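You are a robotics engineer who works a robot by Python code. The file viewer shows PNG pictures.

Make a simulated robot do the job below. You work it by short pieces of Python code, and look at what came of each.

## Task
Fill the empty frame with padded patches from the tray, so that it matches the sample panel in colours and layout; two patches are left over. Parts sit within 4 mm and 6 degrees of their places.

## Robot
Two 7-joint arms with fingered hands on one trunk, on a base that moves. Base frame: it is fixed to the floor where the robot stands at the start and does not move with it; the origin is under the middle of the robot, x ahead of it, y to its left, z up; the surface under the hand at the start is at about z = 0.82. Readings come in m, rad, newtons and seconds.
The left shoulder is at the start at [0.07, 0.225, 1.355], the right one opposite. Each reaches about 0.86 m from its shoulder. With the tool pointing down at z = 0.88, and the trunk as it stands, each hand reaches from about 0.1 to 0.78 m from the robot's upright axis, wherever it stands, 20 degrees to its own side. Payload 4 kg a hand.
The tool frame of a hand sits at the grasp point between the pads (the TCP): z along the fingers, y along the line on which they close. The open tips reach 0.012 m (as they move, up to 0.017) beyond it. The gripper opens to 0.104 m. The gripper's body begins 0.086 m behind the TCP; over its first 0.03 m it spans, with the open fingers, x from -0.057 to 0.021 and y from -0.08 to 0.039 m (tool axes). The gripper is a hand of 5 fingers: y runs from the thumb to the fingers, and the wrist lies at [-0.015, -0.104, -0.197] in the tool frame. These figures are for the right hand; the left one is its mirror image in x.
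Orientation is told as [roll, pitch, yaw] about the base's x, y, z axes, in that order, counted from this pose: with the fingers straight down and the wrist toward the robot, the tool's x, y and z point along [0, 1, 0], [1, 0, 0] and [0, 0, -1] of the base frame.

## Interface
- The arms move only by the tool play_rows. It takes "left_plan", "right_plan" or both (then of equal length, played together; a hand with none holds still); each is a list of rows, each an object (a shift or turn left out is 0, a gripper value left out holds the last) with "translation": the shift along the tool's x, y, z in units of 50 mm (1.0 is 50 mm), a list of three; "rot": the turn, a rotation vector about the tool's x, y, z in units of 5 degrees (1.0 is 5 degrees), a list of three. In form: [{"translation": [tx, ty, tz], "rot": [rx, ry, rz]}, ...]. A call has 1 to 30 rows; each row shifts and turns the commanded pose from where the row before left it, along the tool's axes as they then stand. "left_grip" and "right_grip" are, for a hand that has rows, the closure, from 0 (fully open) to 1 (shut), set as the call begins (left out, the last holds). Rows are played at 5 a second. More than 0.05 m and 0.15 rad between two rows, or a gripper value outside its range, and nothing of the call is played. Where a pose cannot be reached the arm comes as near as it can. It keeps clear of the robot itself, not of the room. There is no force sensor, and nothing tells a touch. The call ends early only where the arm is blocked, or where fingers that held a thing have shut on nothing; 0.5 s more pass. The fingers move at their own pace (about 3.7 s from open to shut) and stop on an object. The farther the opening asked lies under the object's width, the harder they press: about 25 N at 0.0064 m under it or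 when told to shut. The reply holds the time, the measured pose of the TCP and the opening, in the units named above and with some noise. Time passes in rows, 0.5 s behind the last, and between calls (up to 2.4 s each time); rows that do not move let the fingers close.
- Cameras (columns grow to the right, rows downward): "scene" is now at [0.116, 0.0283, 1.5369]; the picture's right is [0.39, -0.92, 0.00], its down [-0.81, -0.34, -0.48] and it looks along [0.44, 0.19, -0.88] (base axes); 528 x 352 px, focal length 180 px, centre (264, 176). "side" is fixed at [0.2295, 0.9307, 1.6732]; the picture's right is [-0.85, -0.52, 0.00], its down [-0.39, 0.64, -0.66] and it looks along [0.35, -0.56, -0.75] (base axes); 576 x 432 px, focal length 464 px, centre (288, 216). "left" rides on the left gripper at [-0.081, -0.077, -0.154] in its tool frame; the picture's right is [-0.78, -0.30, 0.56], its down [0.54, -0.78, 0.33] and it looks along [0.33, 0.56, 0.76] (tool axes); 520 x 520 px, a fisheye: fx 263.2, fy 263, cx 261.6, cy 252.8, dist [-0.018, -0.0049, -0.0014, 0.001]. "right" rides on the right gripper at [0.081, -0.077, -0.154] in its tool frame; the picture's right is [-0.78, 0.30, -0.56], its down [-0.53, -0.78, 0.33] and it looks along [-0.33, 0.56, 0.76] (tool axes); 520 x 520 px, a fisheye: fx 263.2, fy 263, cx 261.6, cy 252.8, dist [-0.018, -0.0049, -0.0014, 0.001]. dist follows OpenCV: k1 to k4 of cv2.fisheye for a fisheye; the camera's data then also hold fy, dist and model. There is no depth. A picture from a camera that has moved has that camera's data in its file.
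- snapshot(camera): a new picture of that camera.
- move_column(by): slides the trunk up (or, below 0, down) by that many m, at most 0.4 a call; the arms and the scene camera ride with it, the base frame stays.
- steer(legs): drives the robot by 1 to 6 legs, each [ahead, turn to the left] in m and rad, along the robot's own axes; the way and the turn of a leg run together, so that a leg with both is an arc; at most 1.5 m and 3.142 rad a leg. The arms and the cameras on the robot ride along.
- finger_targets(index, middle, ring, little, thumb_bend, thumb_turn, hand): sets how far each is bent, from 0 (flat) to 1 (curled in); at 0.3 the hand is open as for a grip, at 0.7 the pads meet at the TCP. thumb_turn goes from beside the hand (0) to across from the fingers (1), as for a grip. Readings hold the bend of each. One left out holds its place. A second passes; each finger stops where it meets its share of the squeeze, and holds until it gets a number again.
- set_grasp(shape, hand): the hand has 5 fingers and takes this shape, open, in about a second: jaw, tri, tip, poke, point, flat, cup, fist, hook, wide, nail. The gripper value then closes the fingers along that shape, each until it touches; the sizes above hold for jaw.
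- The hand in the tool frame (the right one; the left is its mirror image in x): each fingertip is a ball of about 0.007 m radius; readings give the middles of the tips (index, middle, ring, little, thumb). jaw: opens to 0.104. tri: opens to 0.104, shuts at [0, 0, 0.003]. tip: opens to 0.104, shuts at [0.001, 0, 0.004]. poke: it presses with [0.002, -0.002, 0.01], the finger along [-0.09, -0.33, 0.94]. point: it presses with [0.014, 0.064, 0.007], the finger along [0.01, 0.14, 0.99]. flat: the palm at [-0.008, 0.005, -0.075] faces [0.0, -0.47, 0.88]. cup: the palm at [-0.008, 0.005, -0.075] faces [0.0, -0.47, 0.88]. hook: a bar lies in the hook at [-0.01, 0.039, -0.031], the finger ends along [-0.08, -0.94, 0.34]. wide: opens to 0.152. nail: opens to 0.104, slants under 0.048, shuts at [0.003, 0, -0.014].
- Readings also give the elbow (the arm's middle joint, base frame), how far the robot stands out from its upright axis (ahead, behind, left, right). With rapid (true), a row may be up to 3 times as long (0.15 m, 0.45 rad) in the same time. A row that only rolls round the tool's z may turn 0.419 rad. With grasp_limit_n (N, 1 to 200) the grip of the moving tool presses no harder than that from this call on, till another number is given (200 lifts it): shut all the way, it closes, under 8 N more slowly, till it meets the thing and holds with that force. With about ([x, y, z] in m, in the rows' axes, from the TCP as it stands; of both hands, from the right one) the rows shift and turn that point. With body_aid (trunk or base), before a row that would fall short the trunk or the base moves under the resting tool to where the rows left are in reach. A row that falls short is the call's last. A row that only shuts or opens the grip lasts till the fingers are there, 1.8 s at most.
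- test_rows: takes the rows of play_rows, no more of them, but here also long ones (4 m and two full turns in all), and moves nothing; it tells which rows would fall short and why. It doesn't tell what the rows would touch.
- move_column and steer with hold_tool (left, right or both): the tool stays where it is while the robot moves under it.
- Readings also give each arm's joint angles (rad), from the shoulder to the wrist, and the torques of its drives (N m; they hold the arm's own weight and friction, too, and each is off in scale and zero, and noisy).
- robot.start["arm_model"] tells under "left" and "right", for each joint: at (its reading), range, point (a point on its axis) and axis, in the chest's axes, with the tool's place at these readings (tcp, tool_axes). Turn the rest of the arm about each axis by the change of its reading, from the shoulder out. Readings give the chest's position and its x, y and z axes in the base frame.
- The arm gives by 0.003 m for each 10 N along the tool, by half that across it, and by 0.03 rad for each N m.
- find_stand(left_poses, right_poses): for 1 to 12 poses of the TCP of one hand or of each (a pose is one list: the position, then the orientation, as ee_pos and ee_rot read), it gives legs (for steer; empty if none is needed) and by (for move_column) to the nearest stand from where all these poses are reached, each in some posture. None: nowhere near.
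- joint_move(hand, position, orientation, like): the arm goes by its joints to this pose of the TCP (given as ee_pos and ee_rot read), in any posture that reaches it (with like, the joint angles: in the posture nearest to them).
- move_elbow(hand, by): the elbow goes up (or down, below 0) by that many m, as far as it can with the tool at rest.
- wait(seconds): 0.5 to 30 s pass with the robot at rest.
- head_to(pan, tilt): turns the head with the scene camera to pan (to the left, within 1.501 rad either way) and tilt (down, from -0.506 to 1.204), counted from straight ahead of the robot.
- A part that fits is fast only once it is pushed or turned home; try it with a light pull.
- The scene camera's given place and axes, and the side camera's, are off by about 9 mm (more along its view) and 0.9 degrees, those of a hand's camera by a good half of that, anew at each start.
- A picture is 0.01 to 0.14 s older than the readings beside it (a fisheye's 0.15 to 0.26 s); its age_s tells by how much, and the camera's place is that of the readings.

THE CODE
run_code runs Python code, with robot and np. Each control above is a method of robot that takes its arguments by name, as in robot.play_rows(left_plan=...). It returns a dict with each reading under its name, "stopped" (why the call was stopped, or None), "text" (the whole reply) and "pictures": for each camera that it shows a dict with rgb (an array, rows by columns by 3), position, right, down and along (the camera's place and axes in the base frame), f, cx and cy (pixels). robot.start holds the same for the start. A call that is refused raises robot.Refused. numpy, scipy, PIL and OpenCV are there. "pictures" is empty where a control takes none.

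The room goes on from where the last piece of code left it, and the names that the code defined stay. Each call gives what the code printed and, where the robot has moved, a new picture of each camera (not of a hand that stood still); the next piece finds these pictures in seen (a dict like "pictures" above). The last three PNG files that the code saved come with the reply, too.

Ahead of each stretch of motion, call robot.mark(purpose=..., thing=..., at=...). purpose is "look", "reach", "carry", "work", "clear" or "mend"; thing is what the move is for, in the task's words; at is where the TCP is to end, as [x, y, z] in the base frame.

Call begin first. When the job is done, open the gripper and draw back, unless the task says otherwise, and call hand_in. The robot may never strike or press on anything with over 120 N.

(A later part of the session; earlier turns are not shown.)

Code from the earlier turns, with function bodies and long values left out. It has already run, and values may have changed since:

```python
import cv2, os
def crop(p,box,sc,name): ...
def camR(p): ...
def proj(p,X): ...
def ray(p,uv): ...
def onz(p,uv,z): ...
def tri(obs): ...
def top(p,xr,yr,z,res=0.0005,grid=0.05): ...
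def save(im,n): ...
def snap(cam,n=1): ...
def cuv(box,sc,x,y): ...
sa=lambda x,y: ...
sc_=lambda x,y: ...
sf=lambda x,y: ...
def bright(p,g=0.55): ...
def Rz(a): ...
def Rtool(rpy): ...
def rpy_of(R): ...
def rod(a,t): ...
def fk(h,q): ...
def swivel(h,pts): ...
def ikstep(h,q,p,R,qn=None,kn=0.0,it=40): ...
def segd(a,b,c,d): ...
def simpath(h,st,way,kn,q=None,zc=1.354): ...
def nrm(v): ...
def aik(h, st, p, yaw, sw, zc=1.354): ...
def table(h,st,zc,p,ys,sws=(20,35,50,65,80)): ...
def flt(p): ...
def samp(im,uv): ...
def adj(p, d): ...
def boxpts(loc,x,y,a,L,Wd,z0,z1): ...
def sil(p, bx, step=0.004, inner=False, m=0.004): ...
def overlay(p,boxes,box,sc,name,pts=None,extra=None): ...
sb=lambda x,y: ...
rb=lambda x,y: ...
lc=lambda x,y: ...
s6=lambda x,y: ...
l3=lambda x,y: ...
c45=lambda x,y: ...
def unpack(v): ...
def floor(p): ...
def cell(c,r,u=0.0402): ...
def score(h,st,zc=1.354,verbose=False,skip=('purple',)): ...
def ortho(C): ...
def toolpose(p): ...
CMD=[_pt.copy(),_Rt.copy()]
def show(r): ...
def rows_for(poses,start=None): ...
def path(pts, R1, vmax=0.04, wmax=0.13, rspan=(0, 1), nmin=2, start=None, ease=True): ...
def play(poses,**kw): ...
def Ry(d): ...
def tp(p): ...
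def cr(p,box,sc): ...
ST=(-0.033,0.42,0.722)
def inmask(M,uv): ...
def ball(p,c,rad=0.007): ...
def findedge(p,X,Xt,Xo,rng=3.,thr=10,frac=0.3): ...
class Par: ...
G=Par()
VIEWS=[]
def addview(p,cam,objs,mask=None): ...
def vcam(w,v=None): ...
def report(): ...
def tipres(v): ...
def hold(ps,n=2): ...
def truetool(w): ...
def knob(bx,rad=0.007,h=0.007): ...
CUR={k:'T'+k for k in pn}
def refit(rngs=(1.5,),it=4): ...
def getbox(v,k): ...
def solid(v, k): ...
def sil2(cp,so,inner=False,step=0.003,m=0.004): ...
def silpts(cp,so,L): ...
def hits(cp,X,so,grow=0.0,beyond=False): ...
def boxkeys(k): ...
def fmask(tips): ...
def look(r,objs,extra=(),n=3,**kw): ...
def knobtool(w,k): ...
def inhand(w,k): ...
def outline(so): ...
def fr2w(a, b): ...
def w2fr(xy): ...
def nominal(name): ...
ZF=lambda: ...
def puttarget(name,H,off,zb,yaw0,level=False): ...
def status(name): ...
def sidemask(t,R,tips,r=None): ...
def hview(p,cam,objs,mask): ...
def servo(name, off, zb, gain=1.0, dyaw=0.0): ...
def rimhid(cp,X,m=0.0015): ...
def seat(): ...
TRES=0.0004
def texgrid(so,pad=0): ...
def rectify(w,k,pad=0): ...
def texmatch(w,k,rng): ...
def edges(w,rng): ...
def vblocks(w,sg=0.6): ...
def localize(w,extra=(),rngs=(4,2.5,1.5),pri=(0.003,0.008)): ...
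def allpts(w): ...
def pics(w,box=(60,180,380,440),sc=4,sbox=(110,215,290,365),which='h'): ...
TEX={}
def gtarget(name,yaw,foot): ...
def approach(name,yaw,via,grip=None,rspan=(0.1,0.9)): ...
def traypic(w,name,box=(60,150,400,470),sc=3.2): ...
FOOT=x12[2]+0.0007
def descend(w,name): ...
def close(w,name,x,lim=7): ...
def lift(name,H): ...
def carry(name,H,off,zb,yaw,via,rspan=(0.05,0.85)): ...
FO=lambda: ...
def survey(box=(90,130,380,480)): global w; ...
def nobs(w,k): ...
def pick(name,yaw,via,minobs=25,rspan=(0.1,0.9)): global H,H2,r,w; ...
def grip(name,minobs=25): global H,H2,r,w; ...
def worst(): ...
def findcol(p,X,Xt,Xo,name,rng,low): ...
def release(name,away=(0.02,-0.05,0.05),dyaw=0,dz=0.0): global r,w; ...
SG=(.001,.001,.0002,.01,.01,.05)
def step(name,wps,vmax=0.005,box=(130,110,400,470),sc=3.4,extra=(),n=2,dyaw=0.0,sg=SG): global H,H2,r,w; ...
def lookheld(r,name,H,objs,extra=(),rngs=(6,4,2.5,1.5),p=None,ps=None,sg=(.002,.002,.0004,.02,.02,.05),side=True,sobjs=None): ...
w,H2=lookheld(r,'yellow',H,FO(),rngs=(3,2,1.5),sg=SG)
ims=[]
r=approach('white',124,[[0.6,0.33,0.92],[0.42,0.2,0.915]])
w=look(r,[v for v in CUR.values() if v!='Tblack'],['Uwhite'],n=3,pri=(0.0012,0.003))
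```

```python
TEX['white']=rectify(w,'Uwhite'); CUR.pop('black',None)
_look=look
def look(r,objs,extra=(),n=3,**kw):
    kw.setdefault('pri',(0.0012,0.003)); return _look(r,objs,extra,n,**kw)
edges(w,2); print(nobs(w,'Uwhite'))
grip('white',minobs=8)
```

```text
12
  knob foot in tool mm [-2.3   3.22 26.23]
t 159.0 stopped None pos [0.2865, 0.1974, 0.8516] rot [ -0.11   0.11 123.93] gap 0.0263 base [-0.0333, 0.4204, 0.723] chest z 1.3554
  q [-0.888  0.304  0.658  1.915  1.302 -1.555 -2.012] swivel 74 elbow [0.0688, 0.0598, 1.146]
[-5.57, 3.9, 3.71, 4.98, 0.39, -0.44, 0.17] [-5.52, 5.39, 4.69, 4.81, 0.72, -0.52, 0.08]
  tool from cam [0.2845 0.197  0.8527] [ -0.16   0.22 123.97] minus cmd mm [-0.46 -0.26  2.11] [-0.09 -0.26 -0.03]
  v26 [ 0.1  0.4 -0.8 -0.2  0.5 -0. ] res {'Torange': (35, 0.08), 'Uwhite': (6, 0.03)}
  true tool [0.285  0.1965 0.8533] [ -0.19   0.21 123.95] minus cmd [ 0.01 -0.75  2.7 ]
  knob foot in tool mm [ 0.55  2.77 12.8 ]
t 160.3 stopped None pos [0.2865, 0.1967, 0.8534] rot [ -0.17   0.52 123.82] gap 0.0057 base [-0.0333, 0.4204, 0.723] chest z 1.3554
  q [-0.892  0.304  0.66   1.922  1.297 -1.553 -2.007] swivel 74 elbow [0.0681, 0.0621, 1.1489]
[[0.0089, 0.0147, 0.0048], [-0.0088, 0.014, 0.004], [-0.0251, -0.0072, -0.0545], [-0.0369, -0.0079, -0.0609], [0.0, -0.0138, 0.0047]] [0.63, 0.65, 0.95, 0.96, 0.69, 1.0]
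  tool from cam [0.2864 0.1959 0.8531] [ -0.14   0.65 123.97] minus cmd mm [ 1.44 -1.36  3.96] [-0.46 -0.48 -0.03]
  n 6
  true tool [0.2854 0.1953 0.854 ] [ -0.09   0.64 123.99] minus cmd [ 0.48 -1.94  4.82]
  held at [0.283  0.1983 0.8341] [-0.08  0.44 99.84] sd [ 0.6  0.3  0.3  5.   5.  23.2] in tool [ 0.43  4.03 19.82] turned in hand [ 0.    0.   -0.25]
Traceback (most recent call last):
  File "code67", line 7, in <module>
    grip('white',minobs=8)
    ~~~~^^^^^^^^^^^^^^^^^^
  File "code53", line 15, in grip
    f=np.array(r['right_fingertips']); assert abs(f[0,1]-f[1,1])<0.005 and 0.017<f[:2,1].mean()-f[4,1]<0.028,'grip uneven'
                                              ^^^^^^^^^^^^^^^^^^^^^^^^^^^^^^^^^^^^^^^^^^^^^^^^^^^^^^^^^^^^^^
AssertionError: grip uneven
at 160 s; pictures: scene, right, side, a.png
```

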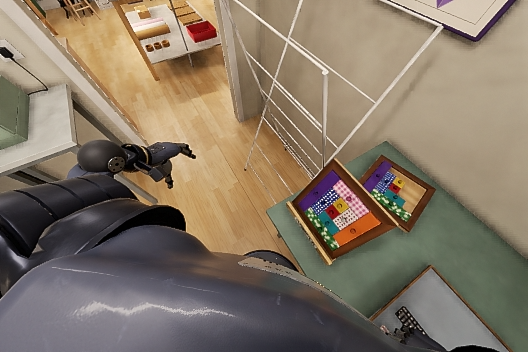

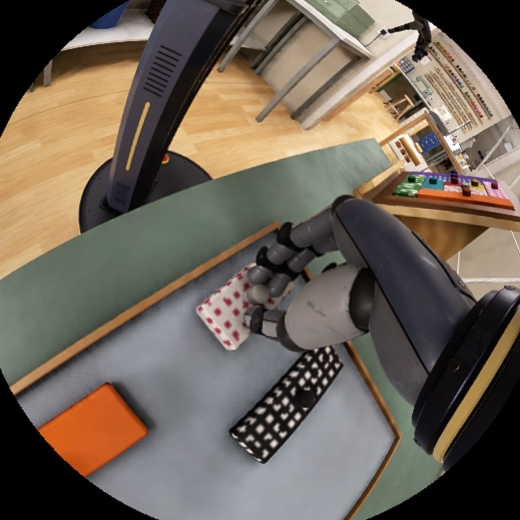

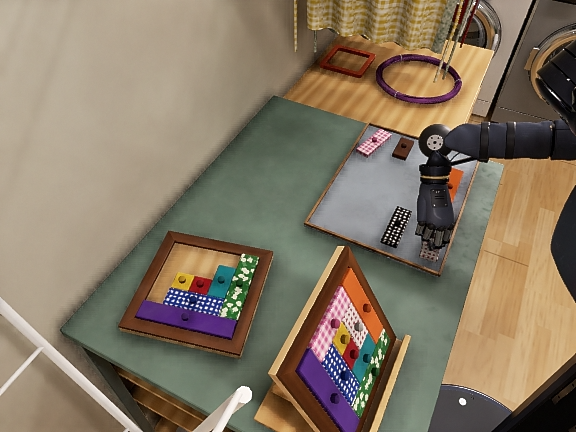

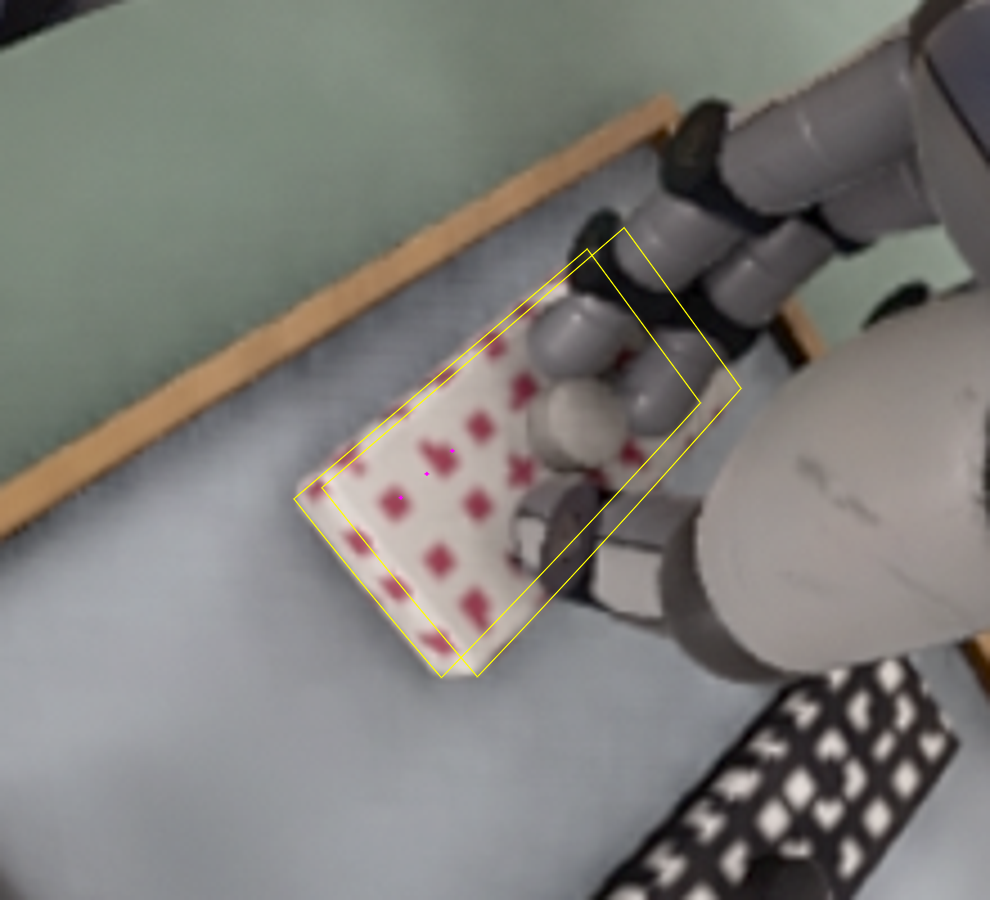

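```python
print(r['right_joint torques'])
r=play(hold([(CMD[0]+[0,0,0.0024],CMD[1])],4),right_grip=1.0); print(r['right_fingertips'],r['right_bend'],r['right_joint torques'])
def texmatch(w,k,rng):
    T,Tok=TEX[k[1:]]; m=int(min(11,max(4,rng*2.2))); im,ok=rectify(w,k,m); a=im[...,1]; b=T[...,1]
    if w['cam']=='side': b=cv2.GaussianBlur(b,(0,0),2)
    so=solid(G.val,k); c,R,hs,rho=so; U,V=texgrid(so); small=k[1:]=='white'; h=11 if small else 15; q=vcam(w); loc=[];obs=[]
    for i in ((20,30,40,50,60,70,80) if small else (25,42,58,75)):
        for j in (range(20,T.shape[1]-19,10) if small else range(25,T.shape[1]-24,15)):
            if not(Tok[i-h:i+h+1,j-h:j+h+1].all() and ok[i+m-h:i+m+h+1,j+m-h:j+m+h+1].all()): continue
            t=b[i-h:i+h+1,j-h:j+h+1]; gy,gx=np.gradient(t); ev=np.linalg.eigvalsh(np.array([[np.mean(gx*gx),np.mean(gx*gy)],[np.mean(gx*gy),np.mean(gy*gy)]]))
            if ev[0]<6: continue
            s=cv2.matchTemplate(a[i-h:i+h+1+2*m,j-h:j+h+1+2*m],t,cv2.TM_CCOEFF_NORMED); y,x=np.unravel_index(s.argmax(),s.shape)
            if s[y,x]<0.75 or min(x,y)==0 or max(x,y)==2*m: continue
            dx=x-m+0.5*(s[y,x-1]-s[y,x+1])/(s[y,x-1]-2*s[y,x]+s[y,x+1]); dy=y-m+0.5*(s[y-1,x]-s[y+1,x])/(s[y-1,x]-2*s[y,x]+s[y+1,x])
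            loc.append([U[i,j],V[i,j]]); obs.append(proj(q,c+R@[U[i,j]+dx*TRES,V[i,j]+dy*TRES,hs[2]]))
    return np.array(loc).reshape(-1,2),np.array(obs).reshape(-1,2)
H=(np.r_[H2[0][:2],0.0186],H2[1]); w,H2=lookheld(r,'white',H,CUR.values(),side=False,rngs=(5,3,1.5),sg=(.003,.003,.0003,.005,.005,.08),p=snap('right',2)); pics(w,box=(170,210,330,390),sc=6)
```

```text
[-5.71, 2.77, 1.39, 3.69, 0.57, -0.32, 0.07]
t 161.4 stopped None pos [0.2859, 0.1971, 0.8518] rot [  0.     0.   123.99] gap 0.0079 base [-0.0333, 0.4204, 0.723] chest z 1.3554
  q [-0.89   0.302  0.658  1.916  1.302 -1.555 -2.012] swivel 74 elbow [0.0678, 0.0615, 1.1453]
[[0.0085, 0.0133, 0.0043], [-0.0076, 0.0123, 0.0028], [-0.0249, -0.0071, -0.0633], [-0.0356, -0.008, -0.0696], [-0.0009, -0.0089, 0.0033]] [0.65, 0.67, 1.0, 1.0, 0.69, 1.0] [-5.08, 3.55, 3.54, 4.83, 0.6, -0.66, 0.13]
  tool from cam [0.2855 0.1963 0.8515] [ -0.05   0.06 123.8 ] minus cmd mm [ 0.57 -0.95 -0.08] [-0.02 -0.07 -0.2 ]
  n 30
  true tool [0.2848 0.196  0.8526] [  0.01   0.14 123.97] minus cmd [-0.17 -1.23  1.07]
  held at [0.282  0.1988 0.834 ] [  0.2    0.04 100.93] sd [0.2 0.2 0.3 5.  4.9 7.9] in tool [ 0.76  3.9  18.64] turned in hand [-0.01  0.03  1.1 ]
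at 161 s; pictures: scene, side, a.png
```

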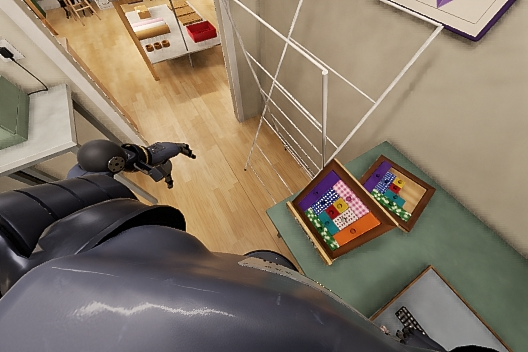

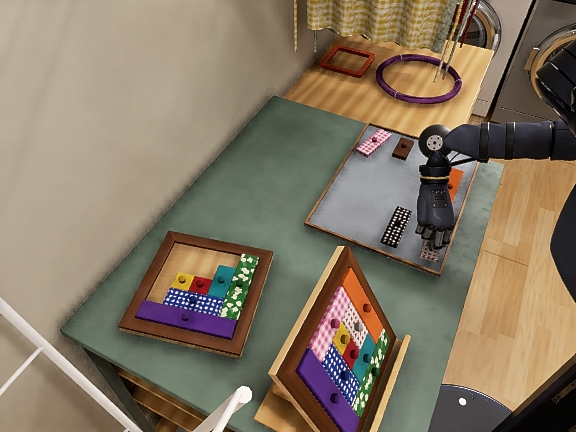

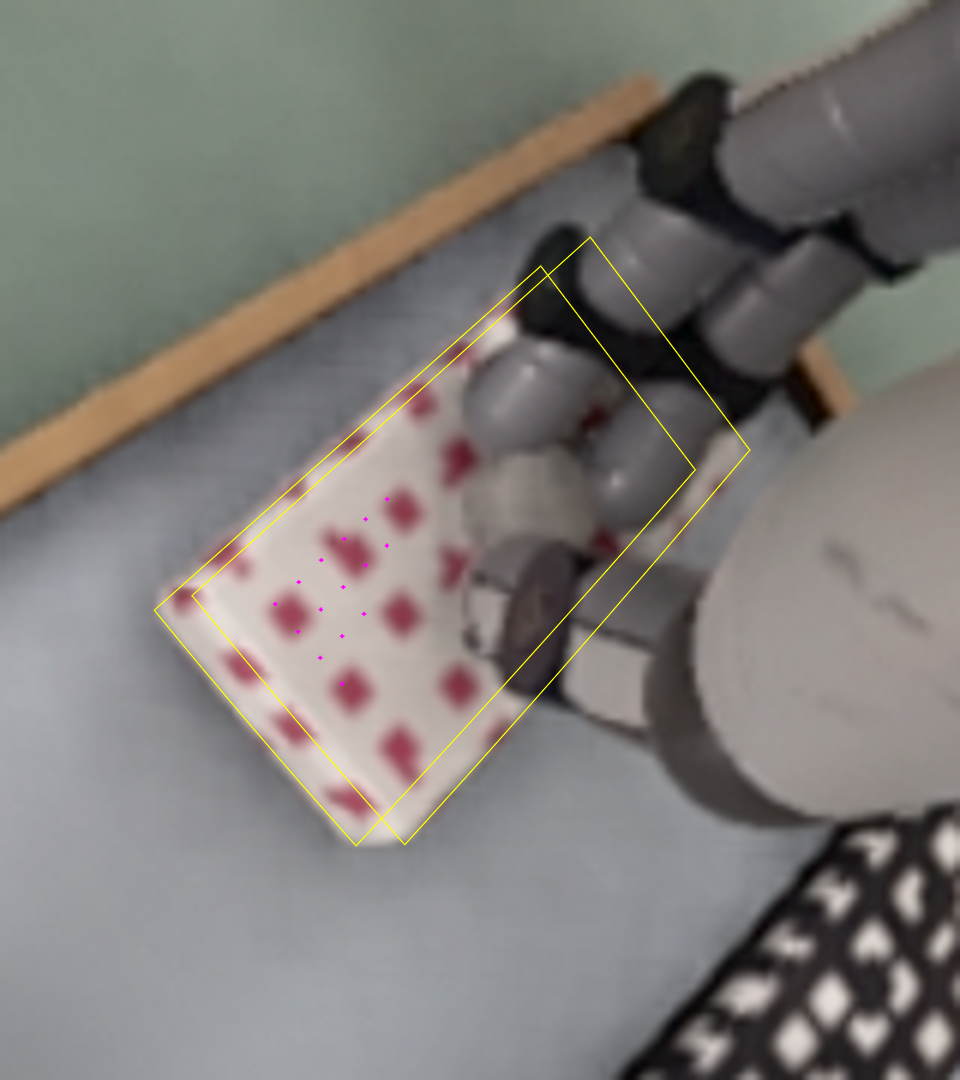

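```python
r,w,H=lift('white',H2)
r=carry('white',H,[0.004,-0.003],0.020,41,[CMD[0]+[0.07,0.0,0.035],[0.52,0.23,0.915],[0.67,0.40,0.915]])
w,H2=lookheld(r,'white',H,FO(),rngs=(4,2,1.5),sg=SG); status('white'); pics(w,box=(140,190,330,390),sc=5)
```

```text
t 162.6 stopped None pos [0.2848, 0.1969, 0.8821] rot [ -0.11   0.   123.99] gap 0.0079 base [-0.0333, 0.4204, 0.723] chest z 1.3554
  q [-0.932  0.311  0.707  2.002  1.346 -1.592 -1.96 ] swivel 75 elbow [0.0648, 0.0558, 1.1598]
[[0.0085, 0.0133, 0.0043], [-0.0076, 0.0123, 0.0028], [-0.0254, -0.0049, -0.0653], [-0.0375, -0.0061, -0.0696], [-0.0009, -0.0089, 0.0033]]
  tool from cam [0.2846 0.1972 0.8811] [ -0.08   0.1  124.01] minus cmd mm [-0.3  -0.01 -0.49] [-0.04 -0.12  0.01]
  n 30
  true tool [0.2844 0.1965 0.8808] [ -0.05   0.09 124.02] minus cmd [-0.58 -0.79 -0.79]
  held at [0.2816 0.1992 0.862 ] [  0.11   0.13 101.35] sd [ 0.3  0.4  0.4 17.5 16.2  8.8] in tool [ 0.82  3.82 18.7 ] turned in hand [-0.06  0.16  0.38]
put [0.69161086 0.53099775 0.88179174] [ 0.          0.         40.70625763]
t 167.6 stopped None pos [0.6911, 0.5297, 0.8805] rot [ 0.    0.   40.79] gap 0.0071 base [-0.0333, 0.4204, 0.723] chest z 1.3553
  q [ 0.407  0.307  0.161  1.185  0.387 -1.021 -0.29 ] swivel 14 elbow [0.3425, 0.314, 1.0743]
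[[0.0085, 0.0133, 0.0043], [-0.0076, 0.0123, 0.0028], [-0.0253, -0.0036, -0.0658], [-0.0375, -0.0061, -0.0696], [0.0003, -0.0096, 0.0022]]
  tool from cam [0.6901 0.5291 0.8805] [ 0.01  0.01 40.75] minus cmd mm [-1.52 -1.9  -1.25] [0.   0.02 0.04]
  n 30
  true tool [0.6902 0.5298 0.8811] [ 0.02 -0.12 40.83] minus cmd [-1.36 -1.21 -0.72]
  held at [0.6923 0.5329 0.8623] [ 0.14 -0.18 18.34] sd [0.2 0.2 0.2 9.4 8.3 7.7] in tool [ 1.01  3.54 18.78] turned in hand [-0.12 -0.15  0.17]
  white: off (up,left) mm [ 2.03 -3.63] turn 0.30 bottom over floor 19.2 tilt [ 0.14 -0.18]
at 168 s; pictures: scene, right, side, a.png, b.png
```

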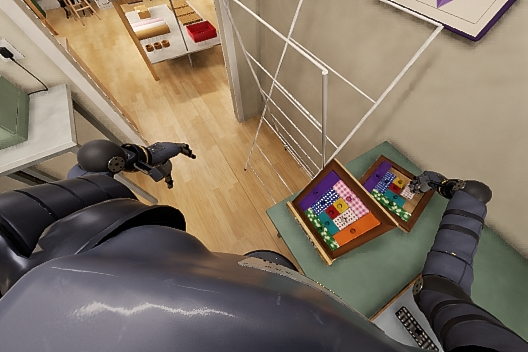

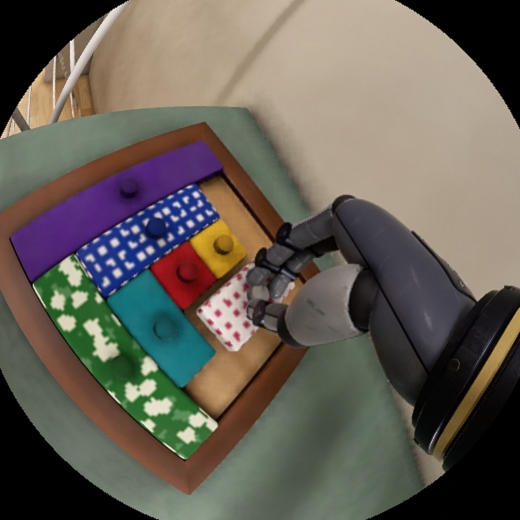

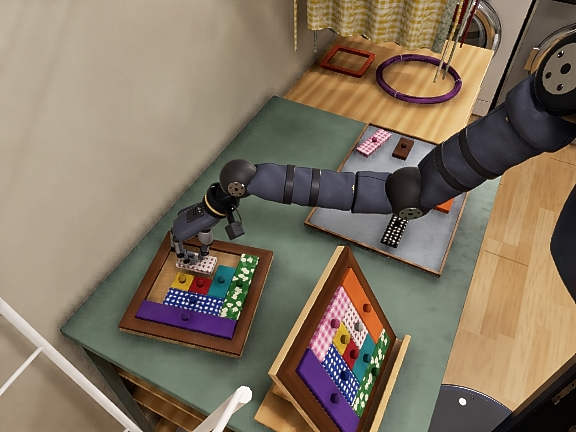

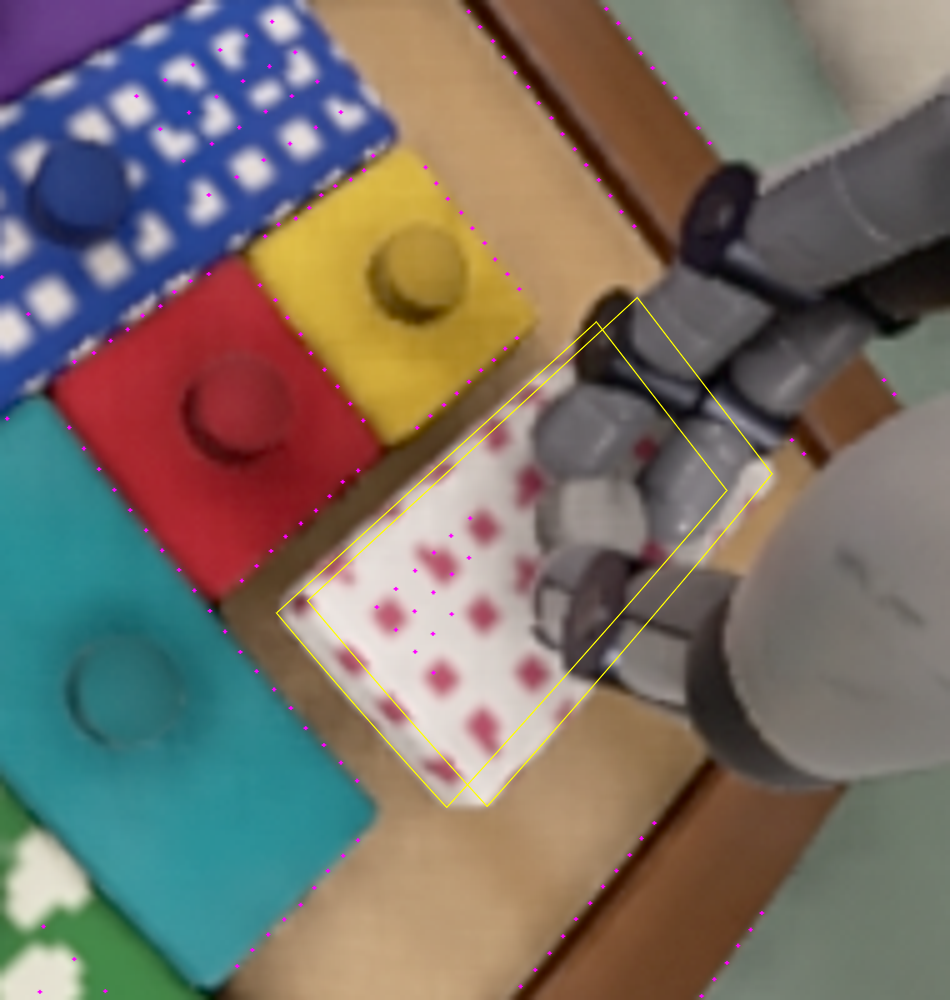

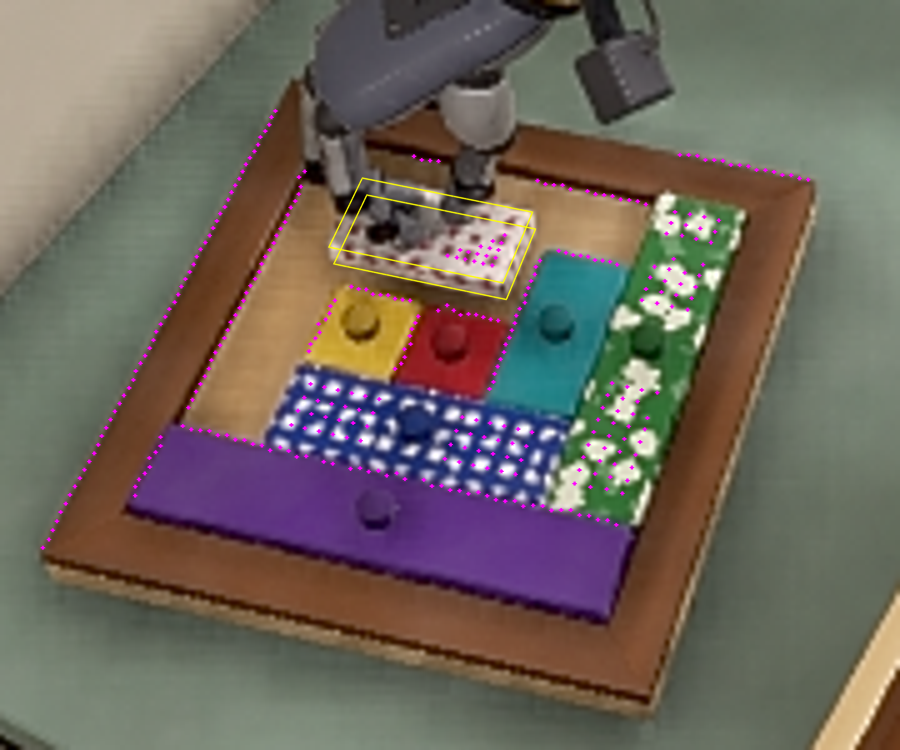

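```python
step('white',[([0.002,-0.003],0.002),([-0.003,0.0021],0.0012),([-0.003,0.0021],0.0)],vmax=0.006,box=(140,190,330,390),sc=5)
```

```text
shift [ -6.57   3.9  -19.2 ]
t 169.2 stopped None pos [0.6873, 0.5357, 0.862] rot [-0.06  0.   40.51] gap 0.0071 base [-0.0333, 0.4204, 0.723] chest z 1.3548
  q [ 0.4    0.291  0.154  1.143  0.375 -0.967 -0.29 ] swivel 14 elbow [0.3356, 0.3179, 1.0706]
[[0.0085, 0.0133, 0.0043], [-0.0076, 0.0123, 0.0028]] [0.0003, -0.0096, 0.0022] [13.84, 5.98, 1.45, 7.57, 0.3, 0.35, 0.1] [14.71, 6.27, 2.34, 7.75, 0.36, 0.64, 0.07]
  tool from cam [0.6862 0.5341 0.8634] [-0.03 -0.06 40.54] minus cmd mm [ 1.13 -0.77  0.8 ] [ 0.02 -0.06  0.14]
  n 30
  true tool [0.6861 0.5329 0.8621] [ 0.04 -0.11 40.32] minus cmd [ 1.07 -1.98 -0.5 ]
  held at [0.6882 0.5361 0.8433] [ 0.12 -0.1  18.08] sd [0.2 0.2 0.2 9.4 8.4 7.8] in tool [ 1.02  3.59 18.81] turned in hand [-0.03  0.07  0.24]
  white: off (up,left) mm [-0.88  0.64] turn 0.04 bottom over floor 0.2 tilt [ 0.12 -0.1 ]
at 169 s; pictures: scene, right, side, a.png, b.png
```

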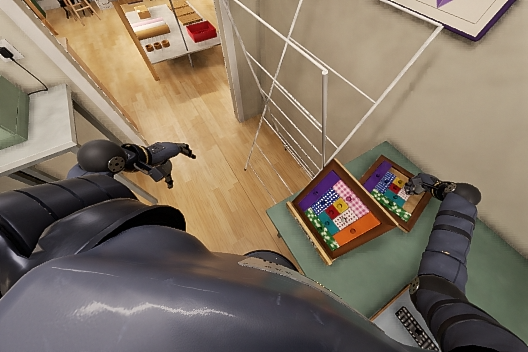

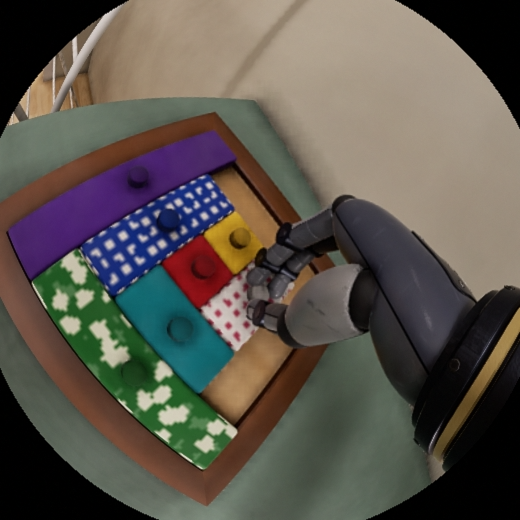

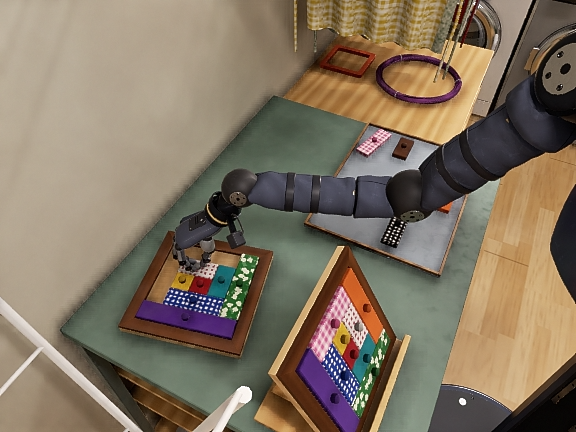

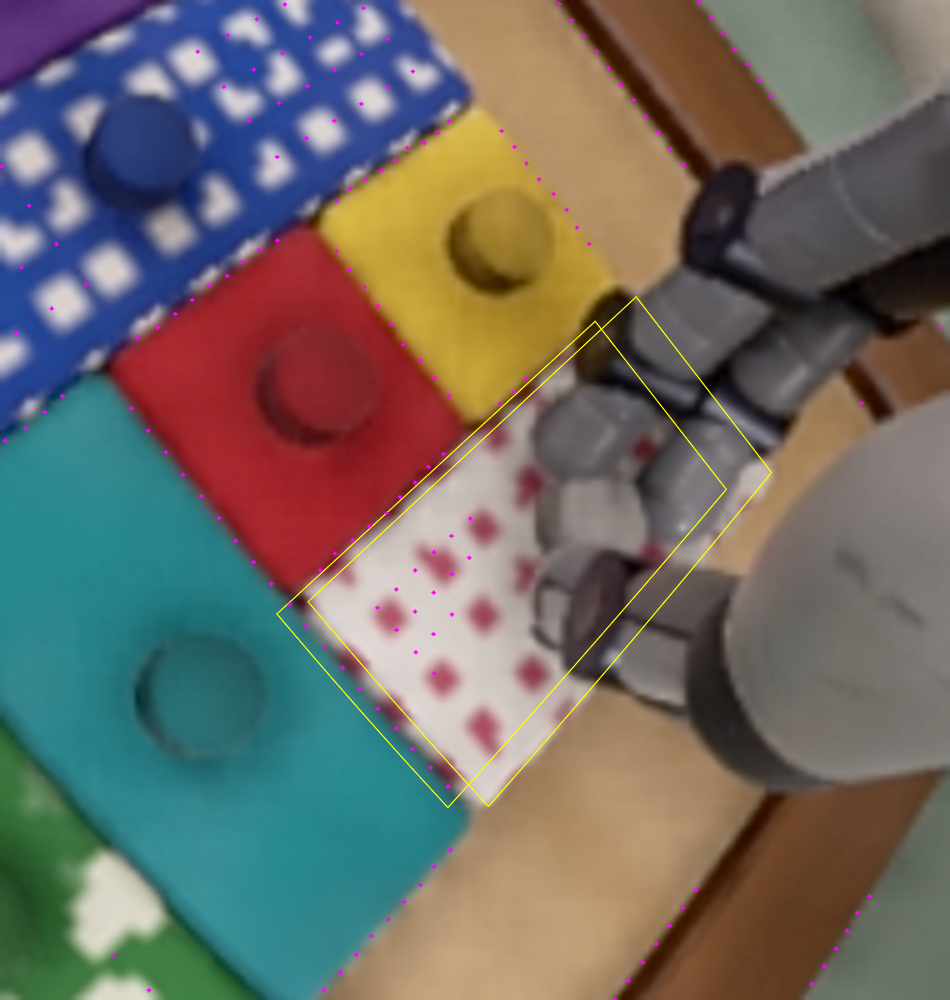

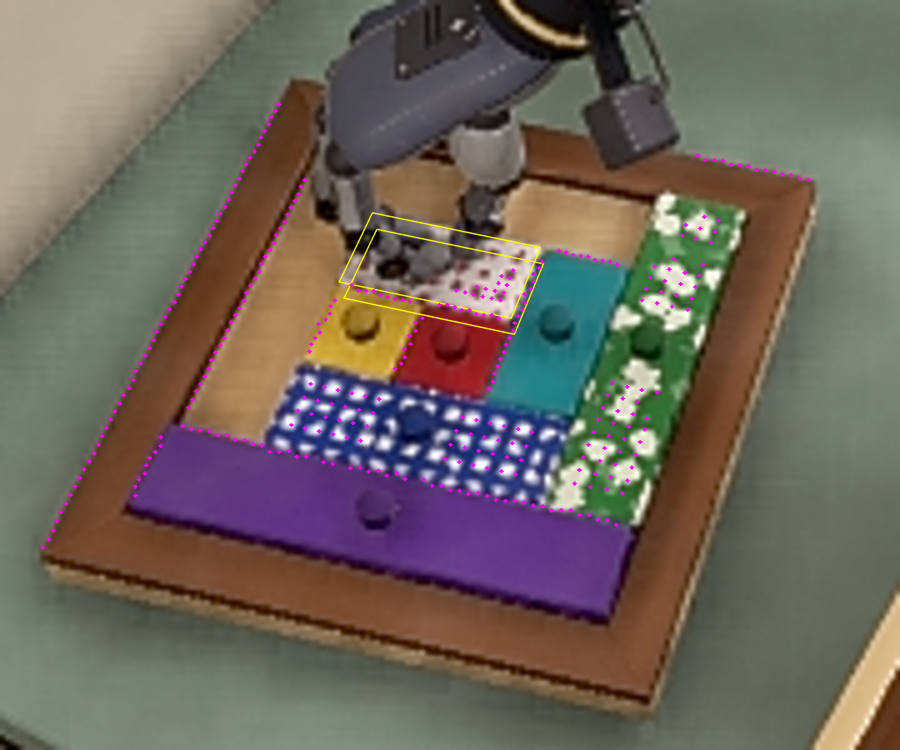

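```python
release('white',away=(-0.01,-0.06,0.05),dyaw=-2)
assert worst()<0.0025
def close(w,name,x,lim=7):
    e=x[2]-FOOT; dz=-(e-0.0012) if e>0.0016 else (-e if e<-0.0004 else 0)
    r=play(hold([(CMD[0]+[0,0,dz],CMD[1])],4 if dz else 0),right_grip=1.0,grasp_limit_n=lim); print(r['right_fingertips'],r['right_bend']); return r
pick('pink',20,[[0.63,0.25,0.915]],minobs=16)
```

```text
t 170.9 stopped None pos [0.6873, 0.5356, 0.8621] rot [-0.06  0.   40.51] gap 0.0252 base [-0.0333, 0.4204, 0.723] chest z 1.3548
  q [ 0.401  0.291  0.152  1.143  0.375 -0.967 -0.29 ] swivel 14 elbow [0.3356, 0.3179, 1.0706]
[[0.0089, 0.0211, 0.0039], [-0.0074, 0.0213, 0.0043], [-0.024, -0.0074, -0.057], [-0.036, -0.0079, -0.0623], [-0.0006, -0.0217, 0.0028]]
t 172.5 stopped None pos [0.6766, 0.4745, 0.9124] rot [ 0.17 -0.06 38.62] gap 0.0252 base [-0.0333, 0.4204, 0.723] chest z 1.3548
  q [ 0.269  0.354  0.258  1.426  0.429 -1.154 -0.267] swivel 17 elbow [0.3206, 0.2726, 1.0628]
  tool from cam [0.6767 0.4742 0.9116] [ 0.22 -0.11 38.72] minus cmd mm [ 1.69 -0.71 -0.97] [0.24 0.05 0.32]
  w71 [-0.5  1.1 -1.  -0.1  3.2  0.1] res {'fin': (56, 0.1), 'fout': (200, 0.12), 'Fpurple': (63, 0.12), 'Fteal': (37, 0.22), 'Fred': (18, 0.38), 'Fyellow': (18, 0.24), 'Fgreen': (142, 0.07), 'Fblue': (96, 0.06), 'Fwhite': (40, 0.14)}
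  w71 [-0.5  1.5 -0.9  1.   2.9  0.8] res {'fin': (56, 0.08), 'fout': (200, 0.12), 'Fpurple': (63, 0.11), 'Fteal': (37, 0.13), 'Fred': (26, 0.29), 'Fyellow': (18, 0.2), 'Fgreen': (142, 0.05), 'Fblue': (96, 0.08), 'Fwhite': (40, 0.03)}
  seat purple [-0.    0.44] turn 0.08
  seat green [-1.02  0.17] turn 0.02
  seat blue [-0.75  0.36] turn 0.10
  seat teal [-1.15  0.64] turn -0.25
  seat red [-1.29  1.21] turn -0.29
  seat yellow [-1.78  0.68] turn 0.63
  seat white [-0.98  0.77] turn 0.18
t 176.3 stopped None pos [0.5464, -0.0686, 0.8665] rot [ 0.17 -0.17 20.05] gap 0.0252 base [-0.0333, 0.4204, 0.723] chest z 1.355
  q [-0.496  0.599  1.248  0.983  1.251 -1.108 -1.148] swivel 45 elbow [0.2141, 0.0688, 1.1256]
  tool from cam [ 0.5463 -0.0688  0.8673] [ 0.14 -0.13 20.22] minus cmd mm [ 1.85 -2.27  1.85] [ 0.18 -0.07  0.22]
  v27 [-0.3  0.4  0.4 -0.2 -0.5 -2. ] res {'Tbrown': (56, 0.08), 'Tpink': (40, 0.06)}
  true tool [ 0.5461 -0.069   0.8668] [ 0.1  -0.06 20.31] minus cmd [ 1.72 -2.45  1.26]
  knob foot in tool mm [ 2.53  1.71 26.26]
t 177.4 stopped None pos [0.5443, -0.066, 0.8525] rot [ 0.11 -0.17 20.05] gap 0.0253 base [-0.0333, 0.4204, 0.723] chest z 1.355
  q [-0.476  0.59   1.236  0.951  1.251 -1.086 -1.182] swivel 44 elbow [0.212, 0.0722, 1.12]
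[-3.33, 13.54, 4.13, 6.21, 0.53, 0.01, 0.13] [-3.63, 14.68, 4.27, 6.48, 0.58, 0.0, 0.17]
  tool from cam [ 0.5432 -0.0665  0.8517] [ 0.18 -0.09 20.15] minus cmd mm [ 0.49 -2.33  1.17] [ 0.2  -0.02  0.15]
  v28 [ 0.1 -0.3  0.1  1.  -0.4 -2.7] res {'Tbrown': (56, 0.08), 'Tpink': (26, 0.04)}
  true tool [ 0.5436 -0.0662  0.8519] [ 0.13 -0.07 20.31] minus cmd [ 0.86 -2.06  1.3 ]
  knob foot in tool mm [-0.96  3.17 11.38]
t 178.9 stopped None pos [0.5443, -0.0665, 0.8527] rot [ 0.11 -0.11 20.05] gap 0.0048 base [-0.0333, 0.4204, 0.723] chest z 1.3549
  q [-0.476  0.592  1.237  0.946  1.253 -1.087 -1.185] swivel 44 elbow [0.2144, 0.0738, 1.1176]
[[0.0094, 0.01, 0.0038], [-0.009, 0.0111, 0.0042], [-0.0254, -0.0071, -0.0596], [-0.0363, -0.0087, -0.0663], [0.0002, -0.0116, 0.0031]] [0.67, 0.67, 0.98, 0.99, 0.68, 1.0]
  tool from cam [ 0.5428 -0.0663  0.8514] [ 0.16 -0.05 20.08] minus cmd mm [ 0.14 -2.14  0.84] [0.17 0.01 0.08]
  n 23
  true tool [ 0.5436 -0.0669  0.8522] [-0.07 -0.16 20.17] minus cmd [ 0.92 -2.8   1.59]
  held at [ 0.5454 -0.0675  0.8337] [-0.12  0.2  79.75] sd [0.4 0.1 0.3 4.9 4.8 8.2] in tool [-1.15  1.42 18.48] turned in hand [ 0.05  0.06 -0.15]
at 179 s; pictures: scene, right, side, b.png, a.png
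```

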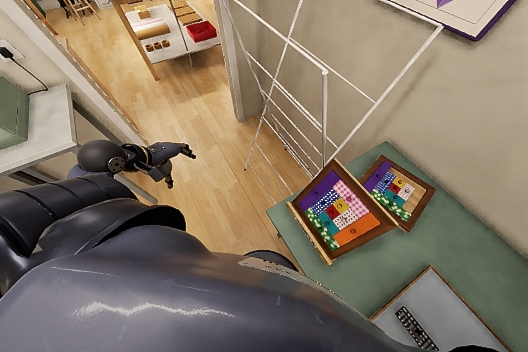

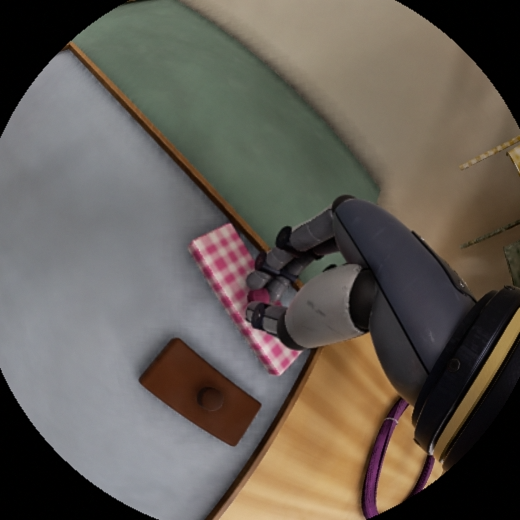

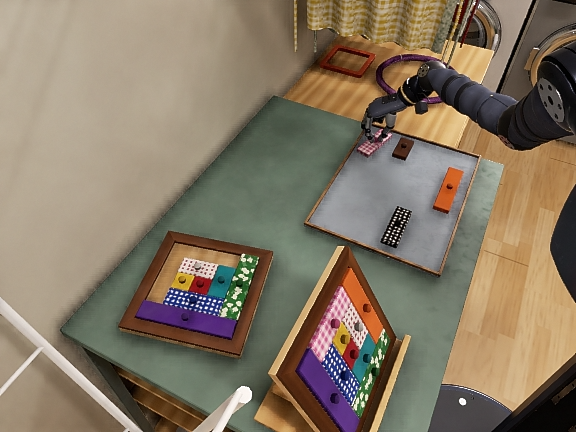

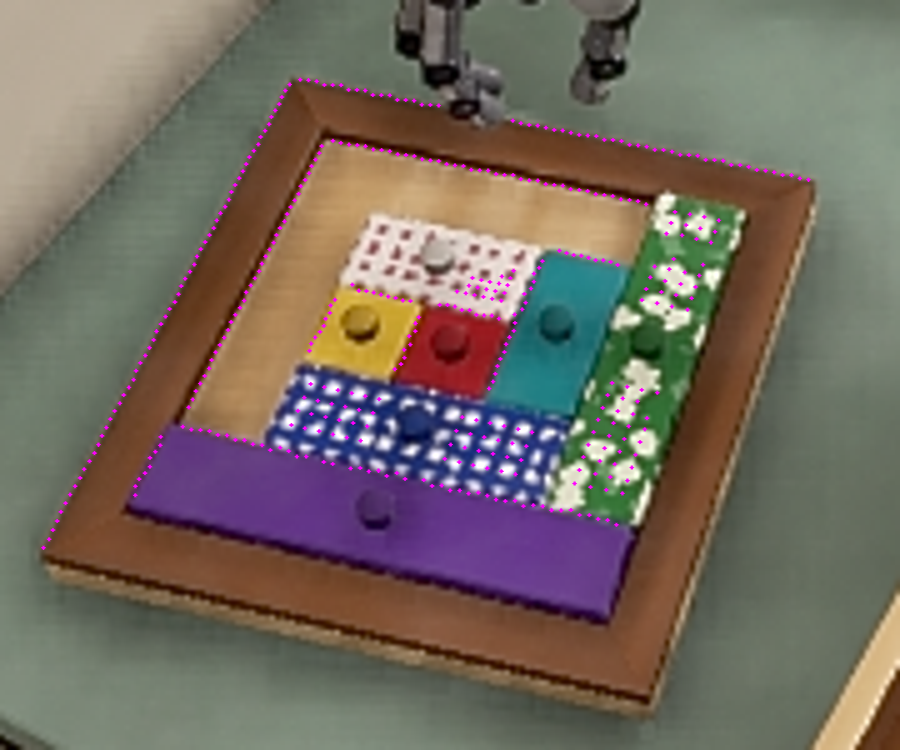

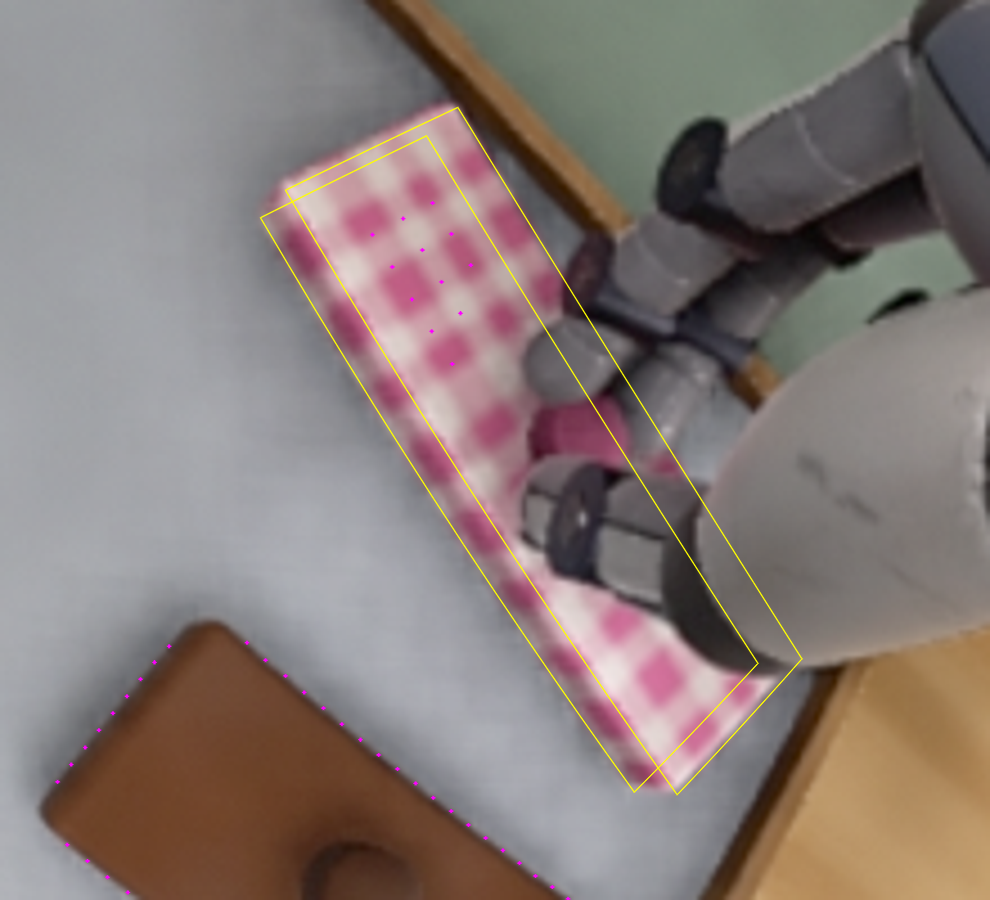

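```python
r,w,H=lift('pink',H2)
table('right',ST,1.354,[*fr2w(*nominal('pink')),0.862],[48],sws=(0,10,20,30))
r=carry('pink',H,[0.0015,-0.003],0.020,48,[CMD[0]+[0.02,0.06,0.035],[0.67,0.32,0.915]])
w,H2=lookheld(r,'pink',H,FO(),rngs=(4,2,1.5),sg=(.001,.001,.0003,.015,.015,.05)); status('pink'); pics(w,box=(120,170,340,410),sc=4.5)
```

```text
t 180.1 stopped None pos [0.5439, -0.0647, 0.8798] rot [ 0.11 -0.11 20.05] gap 0.0047 base [-0.0333, 0.4204, 0.723] chest z 1.3549
  q [-0.524  0.581  1.258  1.059  1.244 -1.129 -1.094] swivel 45 elbow [0.2039, 0.0664, 1.122]
[[0.0094, 0.01, 0.0038], [-0.009, 0.0111, 0.0042], [-0.0253, -0.0042, -0.0653], [-0.0369, -0.0066, -0.0708], [0.0002, -0.0116, 0.0031]]
  tool from cam [ 0.5434 -0.0643  0.8808] [ 0.17 -0.17 20.09] minus cmd mm [ 0.65 -0.18  0.19] [ 0.22 -0.1   0.09]
  n 24
  true tool [ 0.5438 -0.066   0.8791] [-0.03 -0.23 20.14] minus cmd [ 1.11 -1.86 -1.47]
  held at [ 0.5455 -0.0665  0.8606] [ 0.35  0.37 79.74] sd [ 0.4  0.1  0.4 15.5 12.7  8.4] in tool [-1.    1.33 18.53] turned in hand [0.52 0.25 0.02]
   yaw 48 L 0.622 0.58 j4 q6-0.8 cl0.10 | 0.58 j4 q6-0.8 cl0.11 | 0.58 j4 q6-0.8 cl0.12 | 0.58 j4 q6-0.7 cl0.13
put [0.7346255  0.58962832 0.88161592] [ 0.          0.         48.43944183]
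t 185.0 stopped None pos [0.7365, 0.5879, 0.8802] rot [-0.29 -0.06 48.36] gap 0.0063 base [-0.0333, 0.4204, 0.723] chest z 1.3549
  q [ 0.719  0.314  0.033  0.705  0.508 -0.867 -0.506] swivel 14 elbow [0.4016, 0.3686, 1.1349]
[[0.0094, 0.01, 0.0038], [-0.0092, 0.0107, 0.0026], [-0.0247, -0.0039, -0.0664], [-0.0369, -0.0066, -0.0708], [0.0002, -0.0116, 0.0031]]
  tool from cam [0.7361 0.588  0.8814] [-0.15 -0.12 48.46] minus cmd mm [ 1.45 -1.62 -0.26] [-0.01 -0.19  0.02]
  n 24
  true tool [0.7358 0.5877 0.881 ] [-0.21 -0.18 48.47] minus cmd [ 1.18 -1.98 -0.65]
  held at [0.7382 0.5877 0.8622] [ -0.13   1.38 108.13] sd [ 0.3  0.2  0.3 12.1  8.6  7.7] in tool [-1.72  1.58 18.75] turned in hand [-0.43  0.83  0.06]
  pink: off (up,left) mm [ 2.68 -5.77] turn 0.09 bottom over floor 19.1 tilt [-0.13  1.38]
at 185 s; pictures: scene, right, side, a.png, b.png
```

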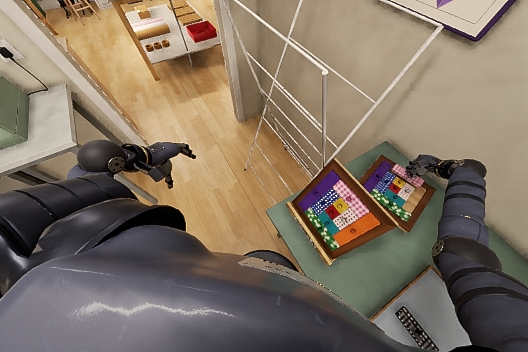

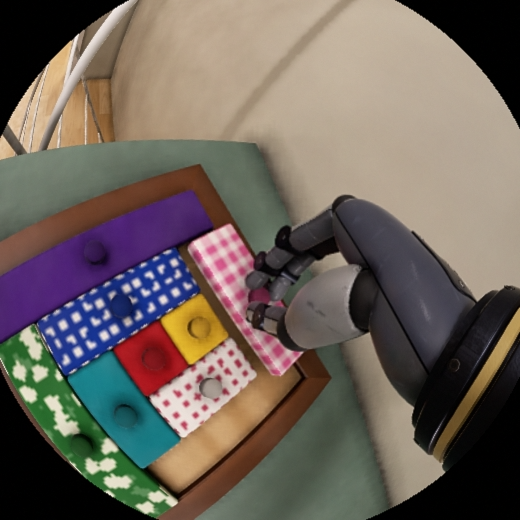

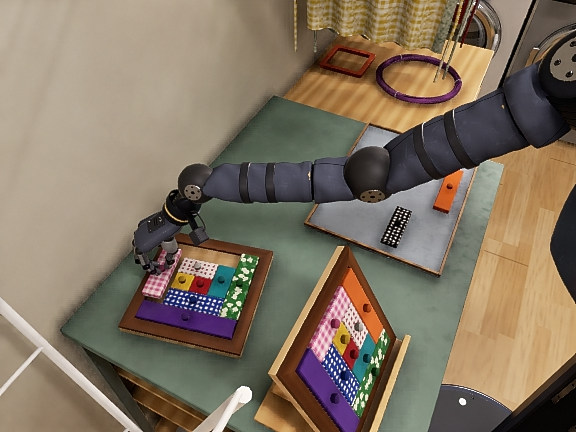

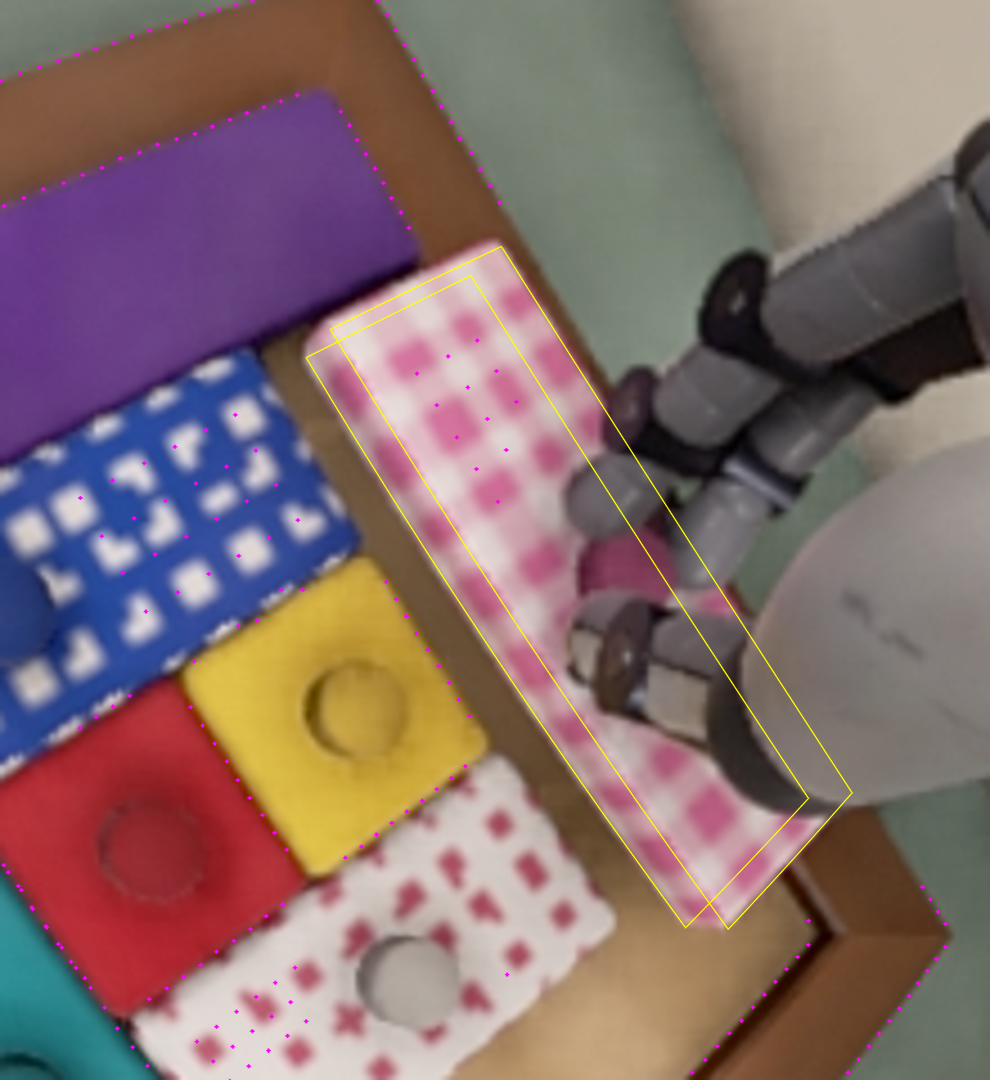

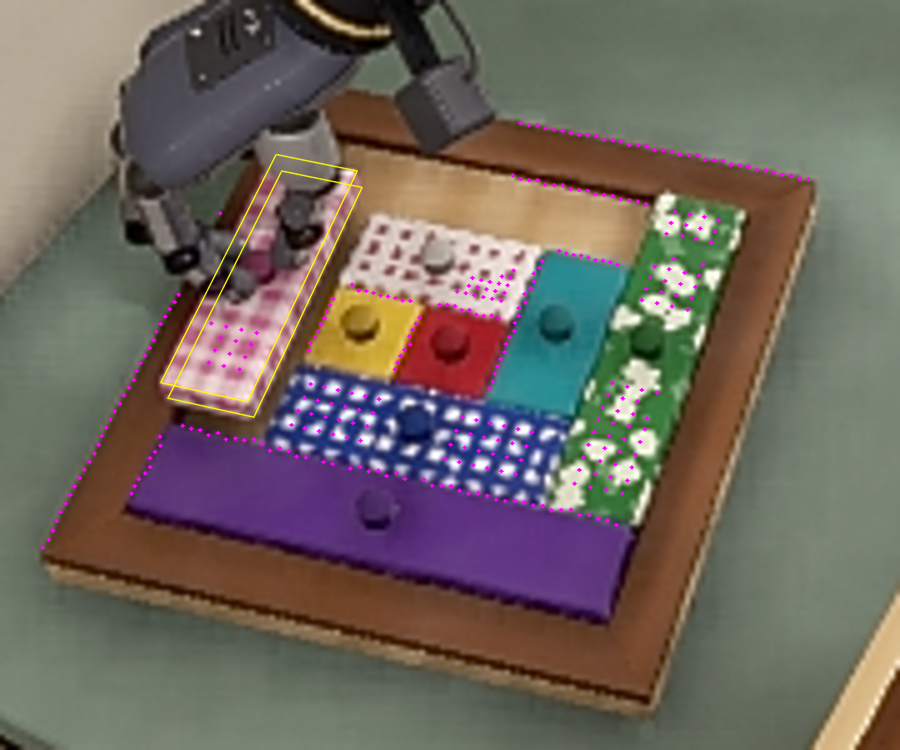

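```python
status('pink')
pics(w)
```

```text
  pink: off (up,left) mm [ 2.68 -5.77] turn 0.09 bottom over floor 19.1 tilt [-0.13  1.38]
at 185 s; pictures: a.png, b.png
```

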